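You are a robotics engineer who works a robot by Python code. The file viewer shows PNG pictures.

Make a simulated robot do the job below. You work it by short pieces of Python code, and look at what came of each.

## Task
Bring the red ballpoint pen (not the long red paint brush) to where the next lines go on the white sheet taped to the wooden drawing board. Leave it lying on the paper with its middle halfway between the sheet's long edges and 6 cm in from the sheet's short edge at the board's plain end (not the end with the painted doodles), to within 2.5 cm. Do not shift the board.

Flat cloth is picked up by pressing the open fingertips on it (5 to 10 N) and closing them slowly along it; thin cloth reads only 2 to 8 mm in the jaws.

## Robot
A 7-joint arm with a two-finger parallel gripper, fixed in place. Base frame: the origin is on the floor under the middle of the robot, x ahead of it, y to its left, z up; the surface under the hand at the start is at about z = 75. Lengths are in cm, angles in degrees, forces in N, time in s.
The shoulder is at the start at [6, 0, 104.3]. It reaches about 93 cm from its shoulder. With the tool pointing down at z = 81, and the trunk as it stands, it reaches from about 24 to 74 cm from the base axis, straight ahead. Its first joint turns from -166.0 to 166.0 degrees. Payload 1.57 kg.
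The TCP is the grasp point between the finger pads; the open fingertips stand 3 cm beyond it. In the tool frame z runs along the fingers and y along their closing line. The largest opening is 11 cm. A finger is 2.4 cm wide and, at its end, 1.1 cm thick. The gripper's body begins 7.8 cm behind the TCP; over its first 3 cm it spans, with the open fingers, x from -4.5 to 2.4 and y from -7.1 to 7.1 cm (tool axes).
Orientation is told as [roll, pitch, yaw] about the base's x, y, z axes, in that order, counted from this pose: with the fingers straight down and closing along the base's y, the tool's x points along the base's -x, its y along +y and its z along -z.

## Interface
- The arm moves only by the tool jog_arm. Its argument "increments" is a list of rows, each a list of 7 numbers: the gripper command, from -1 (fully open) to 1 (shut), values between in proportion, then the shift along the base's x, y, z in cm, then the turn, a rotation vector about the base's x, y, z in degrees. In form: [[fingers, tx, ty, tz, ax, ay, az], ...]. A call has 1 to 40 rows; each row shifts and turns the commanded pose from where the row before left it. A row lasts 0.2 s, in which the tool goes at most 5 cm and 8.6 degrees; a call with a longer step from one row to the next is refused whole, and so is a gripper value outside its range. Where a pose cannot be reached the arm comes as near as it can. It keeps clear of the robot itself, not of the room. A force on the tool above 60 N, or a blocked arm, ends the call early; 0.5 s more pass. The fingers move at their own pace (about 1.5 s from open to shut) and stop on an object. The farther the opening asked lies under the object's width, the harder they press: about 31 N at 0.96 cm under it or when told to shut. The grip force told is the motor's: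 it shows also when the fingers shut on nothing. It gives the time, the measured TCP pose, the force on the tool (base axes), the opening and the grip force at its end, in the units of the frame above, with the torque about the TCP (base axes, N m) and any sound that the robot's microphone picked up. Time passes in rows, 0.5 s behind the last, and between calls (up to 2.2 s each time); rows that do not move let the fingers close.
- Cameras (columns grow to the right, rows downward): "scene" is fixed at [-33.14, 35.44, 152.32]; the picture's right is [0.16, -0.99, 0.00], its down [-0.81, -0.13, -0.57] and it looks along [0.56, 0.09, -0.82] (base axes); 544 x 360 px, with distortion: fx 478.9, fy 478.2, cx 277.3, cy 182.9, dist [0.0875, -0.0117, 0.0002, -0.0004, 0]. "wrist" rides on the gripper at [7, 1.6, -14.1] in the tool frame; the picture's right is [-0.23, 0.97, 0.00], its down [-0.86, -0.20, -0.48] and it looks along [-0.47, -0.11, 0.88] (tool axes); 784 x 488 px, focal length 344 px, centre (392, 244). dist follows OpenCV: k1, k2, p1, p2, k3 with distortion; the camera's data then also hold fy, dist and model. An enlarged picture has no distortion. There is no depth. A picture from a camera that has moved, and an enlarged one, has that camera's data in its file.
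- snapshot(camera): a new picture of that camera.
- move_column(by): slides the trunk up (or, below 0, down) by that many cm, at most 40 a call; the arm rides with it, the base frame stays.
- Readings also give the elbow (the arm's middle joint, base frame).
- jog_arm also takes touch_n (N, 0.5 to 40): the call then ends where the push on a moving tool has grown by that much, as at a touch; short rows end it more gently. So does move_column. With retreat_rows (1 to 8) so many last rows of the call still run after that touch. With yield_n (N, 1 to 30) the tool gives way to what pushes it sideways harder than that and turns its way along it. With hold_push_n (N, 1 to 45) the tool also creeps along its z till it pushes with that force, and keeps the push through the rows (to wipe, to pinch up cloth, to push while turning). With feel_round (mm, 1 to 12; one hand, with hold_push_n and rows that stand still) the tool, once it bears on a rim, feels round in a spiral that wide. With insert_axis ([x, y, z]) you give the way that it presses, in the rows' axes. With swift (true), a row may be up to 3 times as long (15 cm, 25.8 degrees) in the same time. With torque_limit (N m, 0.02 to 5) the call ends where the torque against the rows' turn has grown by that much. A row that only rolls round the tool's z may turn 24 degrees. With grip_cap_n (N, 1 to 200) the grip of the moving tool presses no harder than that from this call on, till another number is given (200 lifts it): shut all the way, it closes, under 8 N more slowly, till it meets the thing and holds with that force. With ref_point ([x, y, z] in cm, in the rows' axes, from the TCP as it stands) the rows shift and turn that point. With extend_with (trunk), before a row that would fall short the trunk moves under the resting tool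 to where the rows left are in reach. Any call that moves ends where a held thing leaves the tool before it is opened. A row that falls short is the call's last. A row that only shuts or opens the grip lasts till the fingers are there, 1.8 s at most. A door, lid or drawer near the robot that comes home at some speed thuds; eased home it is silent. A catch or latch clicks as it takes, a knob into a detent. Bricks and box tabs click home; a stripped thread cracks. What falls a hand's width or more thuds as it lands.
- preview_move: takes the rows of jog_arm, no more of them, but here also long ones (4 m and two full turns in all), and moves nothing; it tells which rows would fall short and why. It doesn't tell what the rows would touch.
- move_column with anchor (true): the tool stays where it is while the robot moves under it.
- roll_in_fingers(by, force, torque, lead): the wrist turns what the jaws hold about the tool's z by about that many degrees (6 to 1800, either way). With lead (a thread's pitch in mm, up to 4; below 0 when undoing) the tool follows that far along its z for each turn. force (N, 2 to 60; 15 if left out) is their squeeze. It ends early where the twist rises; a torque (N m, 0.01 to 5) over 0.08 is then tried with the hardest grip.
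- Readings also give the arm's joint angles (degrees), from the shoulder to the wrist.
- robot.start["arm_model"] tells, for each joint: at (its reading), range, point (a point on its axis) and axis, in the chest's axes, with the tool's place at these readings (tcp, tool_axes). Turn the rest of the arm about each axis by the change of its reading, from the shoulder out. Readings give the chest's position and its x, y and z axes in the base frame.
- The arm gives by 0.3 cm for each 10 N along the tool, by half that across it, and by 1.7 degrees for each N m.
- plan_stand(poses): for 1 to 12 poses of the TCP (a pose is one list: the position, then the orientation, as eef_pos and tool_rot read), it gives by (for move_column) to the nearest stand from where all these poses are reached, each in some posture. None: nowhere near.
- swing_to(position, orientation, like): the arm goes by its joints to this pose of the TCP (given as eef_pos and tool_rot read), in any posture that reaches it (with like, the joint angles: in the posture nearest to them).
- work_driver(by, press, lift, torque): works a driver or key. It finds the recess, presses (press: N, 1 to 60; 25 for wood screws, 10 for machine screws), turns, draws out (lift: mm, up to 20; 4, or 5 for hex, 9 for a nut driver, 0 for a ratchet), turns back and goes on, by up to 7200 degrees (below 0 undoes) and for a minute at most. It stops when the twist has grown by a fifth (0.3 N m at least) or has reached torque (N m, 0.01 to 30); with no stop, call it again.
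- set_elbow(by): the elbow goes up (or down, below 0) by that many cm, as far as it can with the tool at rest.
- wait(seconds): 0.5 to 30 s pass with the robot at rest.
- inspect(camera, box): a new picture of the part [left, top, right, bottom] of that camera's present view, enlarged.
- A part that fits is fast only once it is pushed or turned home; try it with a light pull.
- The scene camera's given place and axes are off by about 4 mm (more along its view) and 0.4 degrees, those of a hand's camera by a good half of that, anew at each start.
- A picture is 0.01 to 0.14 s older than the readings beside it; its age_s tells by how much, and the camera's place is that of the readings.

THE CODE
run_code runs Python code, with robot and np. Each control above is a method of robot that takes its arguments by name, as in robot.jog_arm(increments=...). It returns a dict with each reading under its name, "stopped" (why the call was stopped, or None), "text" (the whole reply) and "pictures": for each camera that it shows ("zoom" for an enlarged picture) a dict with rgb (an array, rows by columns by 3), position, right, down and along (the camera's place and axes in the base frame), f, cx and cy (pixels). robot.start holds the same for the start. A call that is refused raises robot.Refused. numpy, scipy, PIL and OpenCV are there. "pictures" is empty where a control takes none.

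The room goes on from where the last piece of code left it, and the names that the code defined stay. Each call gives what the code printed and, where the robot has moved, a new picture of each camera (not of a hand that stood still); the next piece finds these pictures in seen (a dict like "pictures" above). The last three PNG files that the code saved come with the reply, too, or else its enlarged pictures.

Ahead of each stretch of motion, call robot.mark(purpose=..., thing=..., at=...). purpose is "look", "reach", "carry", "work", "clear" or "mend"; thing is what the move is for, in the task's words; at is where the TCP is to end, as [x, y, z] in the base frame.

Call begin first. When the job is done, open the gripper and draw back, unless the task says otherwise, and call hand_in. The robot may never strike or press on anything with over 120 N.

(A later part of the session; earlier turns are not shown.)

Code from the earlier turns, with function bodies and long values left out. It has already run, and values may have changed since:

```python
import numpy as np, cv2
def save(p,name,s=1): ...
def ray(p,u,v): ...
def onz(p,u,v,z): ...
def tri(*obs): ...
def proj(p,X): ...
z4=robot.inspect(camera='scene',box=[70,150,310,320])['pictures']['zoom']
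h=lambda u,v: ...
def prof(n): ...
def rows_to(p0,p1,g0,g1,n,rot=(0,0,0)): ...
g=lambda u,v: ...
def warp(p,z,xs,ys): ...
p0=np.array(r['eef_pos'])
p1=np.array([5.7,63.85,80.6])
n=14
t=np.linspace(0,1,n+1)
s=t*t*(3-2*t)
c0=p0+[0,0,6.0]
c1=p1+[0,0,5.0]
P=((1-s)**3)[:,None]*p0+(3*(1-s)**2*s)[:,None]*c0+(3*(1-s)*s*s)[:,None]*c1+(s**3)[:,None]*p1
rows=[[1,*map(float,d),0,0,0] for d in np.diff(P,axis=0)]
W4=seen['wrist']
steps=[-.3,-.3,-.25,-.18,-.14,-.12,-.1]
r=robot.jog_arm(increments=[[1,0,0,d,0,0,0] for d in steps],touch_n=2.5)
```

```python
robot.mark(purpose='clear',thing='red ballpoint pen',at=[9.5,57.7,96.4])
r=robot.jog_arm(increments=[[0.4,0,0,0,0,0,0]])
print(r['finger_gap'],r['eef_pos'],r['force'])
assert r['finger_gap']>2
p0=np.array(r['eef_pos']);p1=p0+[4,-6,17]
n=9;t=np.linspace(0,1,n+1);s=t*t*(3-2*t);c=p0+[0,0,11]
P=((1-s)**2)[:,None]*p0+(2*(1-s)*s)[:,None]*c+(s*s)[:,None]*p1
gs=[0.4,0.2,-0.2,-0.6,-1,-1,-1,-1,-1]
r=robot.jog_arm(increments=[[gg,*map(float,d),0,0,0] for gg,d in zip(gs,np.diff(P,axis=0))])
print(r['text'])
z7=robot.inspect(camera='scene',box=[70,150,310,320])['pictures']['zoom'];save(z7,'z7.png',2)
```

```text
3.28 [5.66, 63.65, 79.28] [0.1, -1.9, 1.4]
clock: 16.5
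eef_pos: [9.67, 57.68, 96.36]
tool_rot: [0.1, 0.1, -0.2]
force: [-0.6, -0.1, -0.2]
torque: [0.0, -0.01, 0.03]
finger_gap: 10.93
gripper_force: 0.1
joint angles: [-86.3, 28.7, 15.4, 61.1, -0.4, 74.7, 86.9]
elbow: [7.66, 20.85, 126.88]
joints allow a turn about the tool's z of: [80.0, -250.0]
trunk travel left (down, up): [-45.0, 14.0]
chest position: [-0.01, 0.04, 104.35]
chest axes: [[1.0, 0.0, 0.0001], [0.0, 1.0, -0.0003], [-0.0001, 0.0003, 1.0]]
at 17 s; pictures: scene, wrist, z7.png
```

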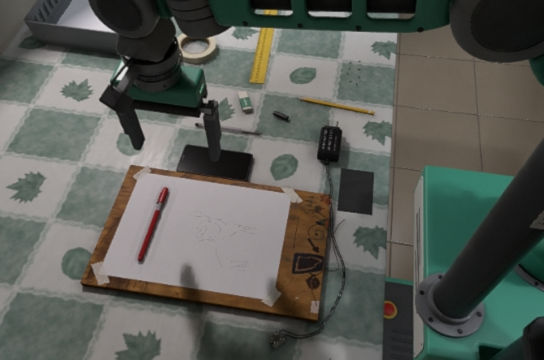

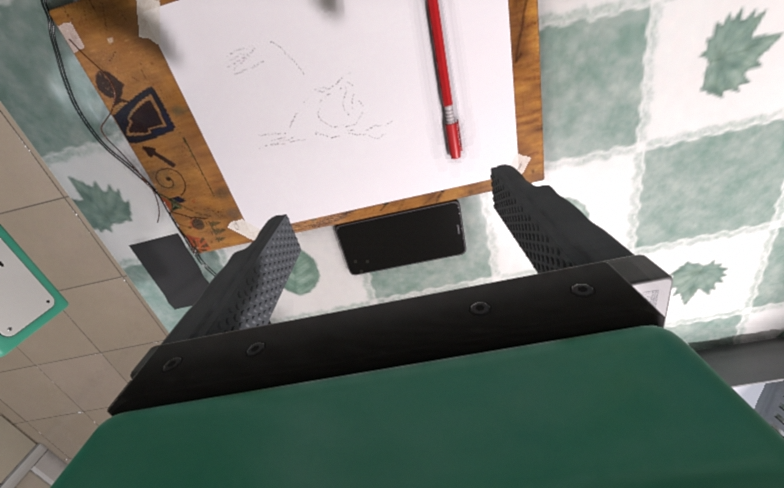

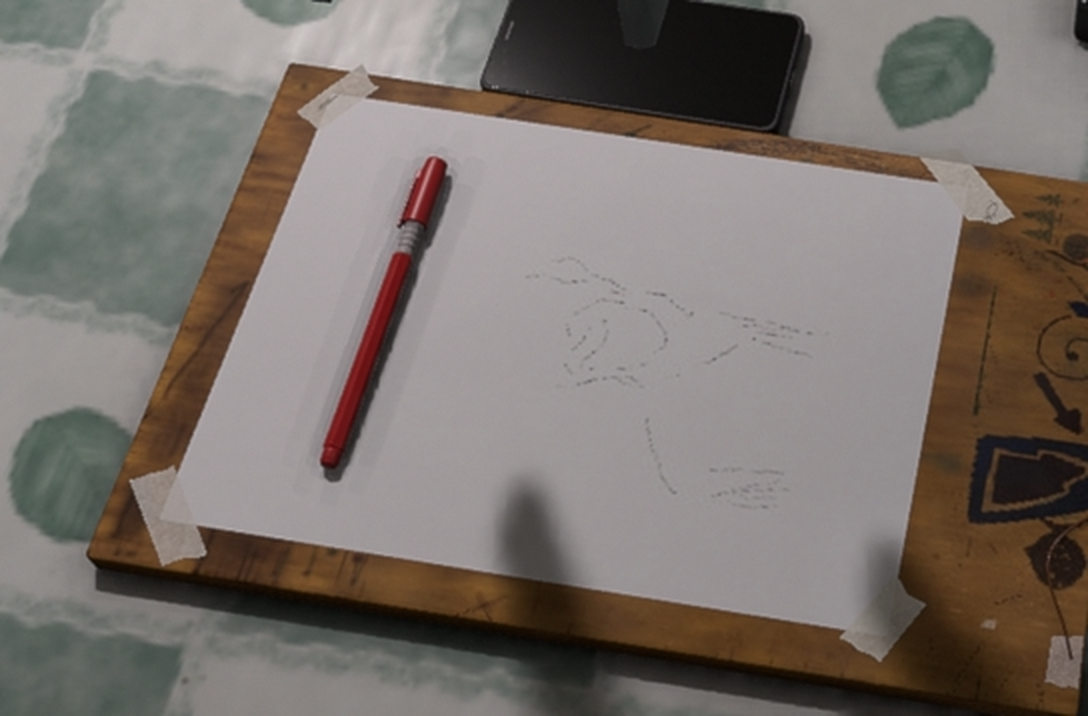

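```python
z=76.4
C=np.array([onz(z7,*h(*c),z) for c in [(337,93),(966,187),(893,636),(161,518)]])[:,:2]
m=((onz(z7,*h(437,160),z+.5)+onz(z7,*h(328,464),z+.5))/2)[:2]
def dl(p,a,b):
    d=(b-a)/np.linalg.norm(b-a);q=p-a;return abs(d[0]*q[1]-d[1]*q[0])
print('short edge',dl(m,C[0],C[3]),'long edges',dl(m,C[0],C[1]),dl(m,C[3],C[2]))
ga=lambda p:cv2.cvtColor(p['rgb'],cv2.COLOR_RGB2GRAY).astype(np.float32)
for sl in [(slice(210,310),slice(30,130)),(slice(60,140),slice(450,540))]:
    print(cv2.phaseCorrelate(ga(z4)[sl],ga(z7)[sl]))
```

```text
short edge 5.949981777763492 long edges 10.635266393530893 10.740486720670056
((-0.006089217597235574, 0.004681571705134502), 0.9974826292037964)
((-0.007863588569989588, -0.027665694328426582), 0.9931807865036858)
at 17 s; pictures: none, as the robot has not moved
```

Request:
hand_in()

```text
Handed in.
```

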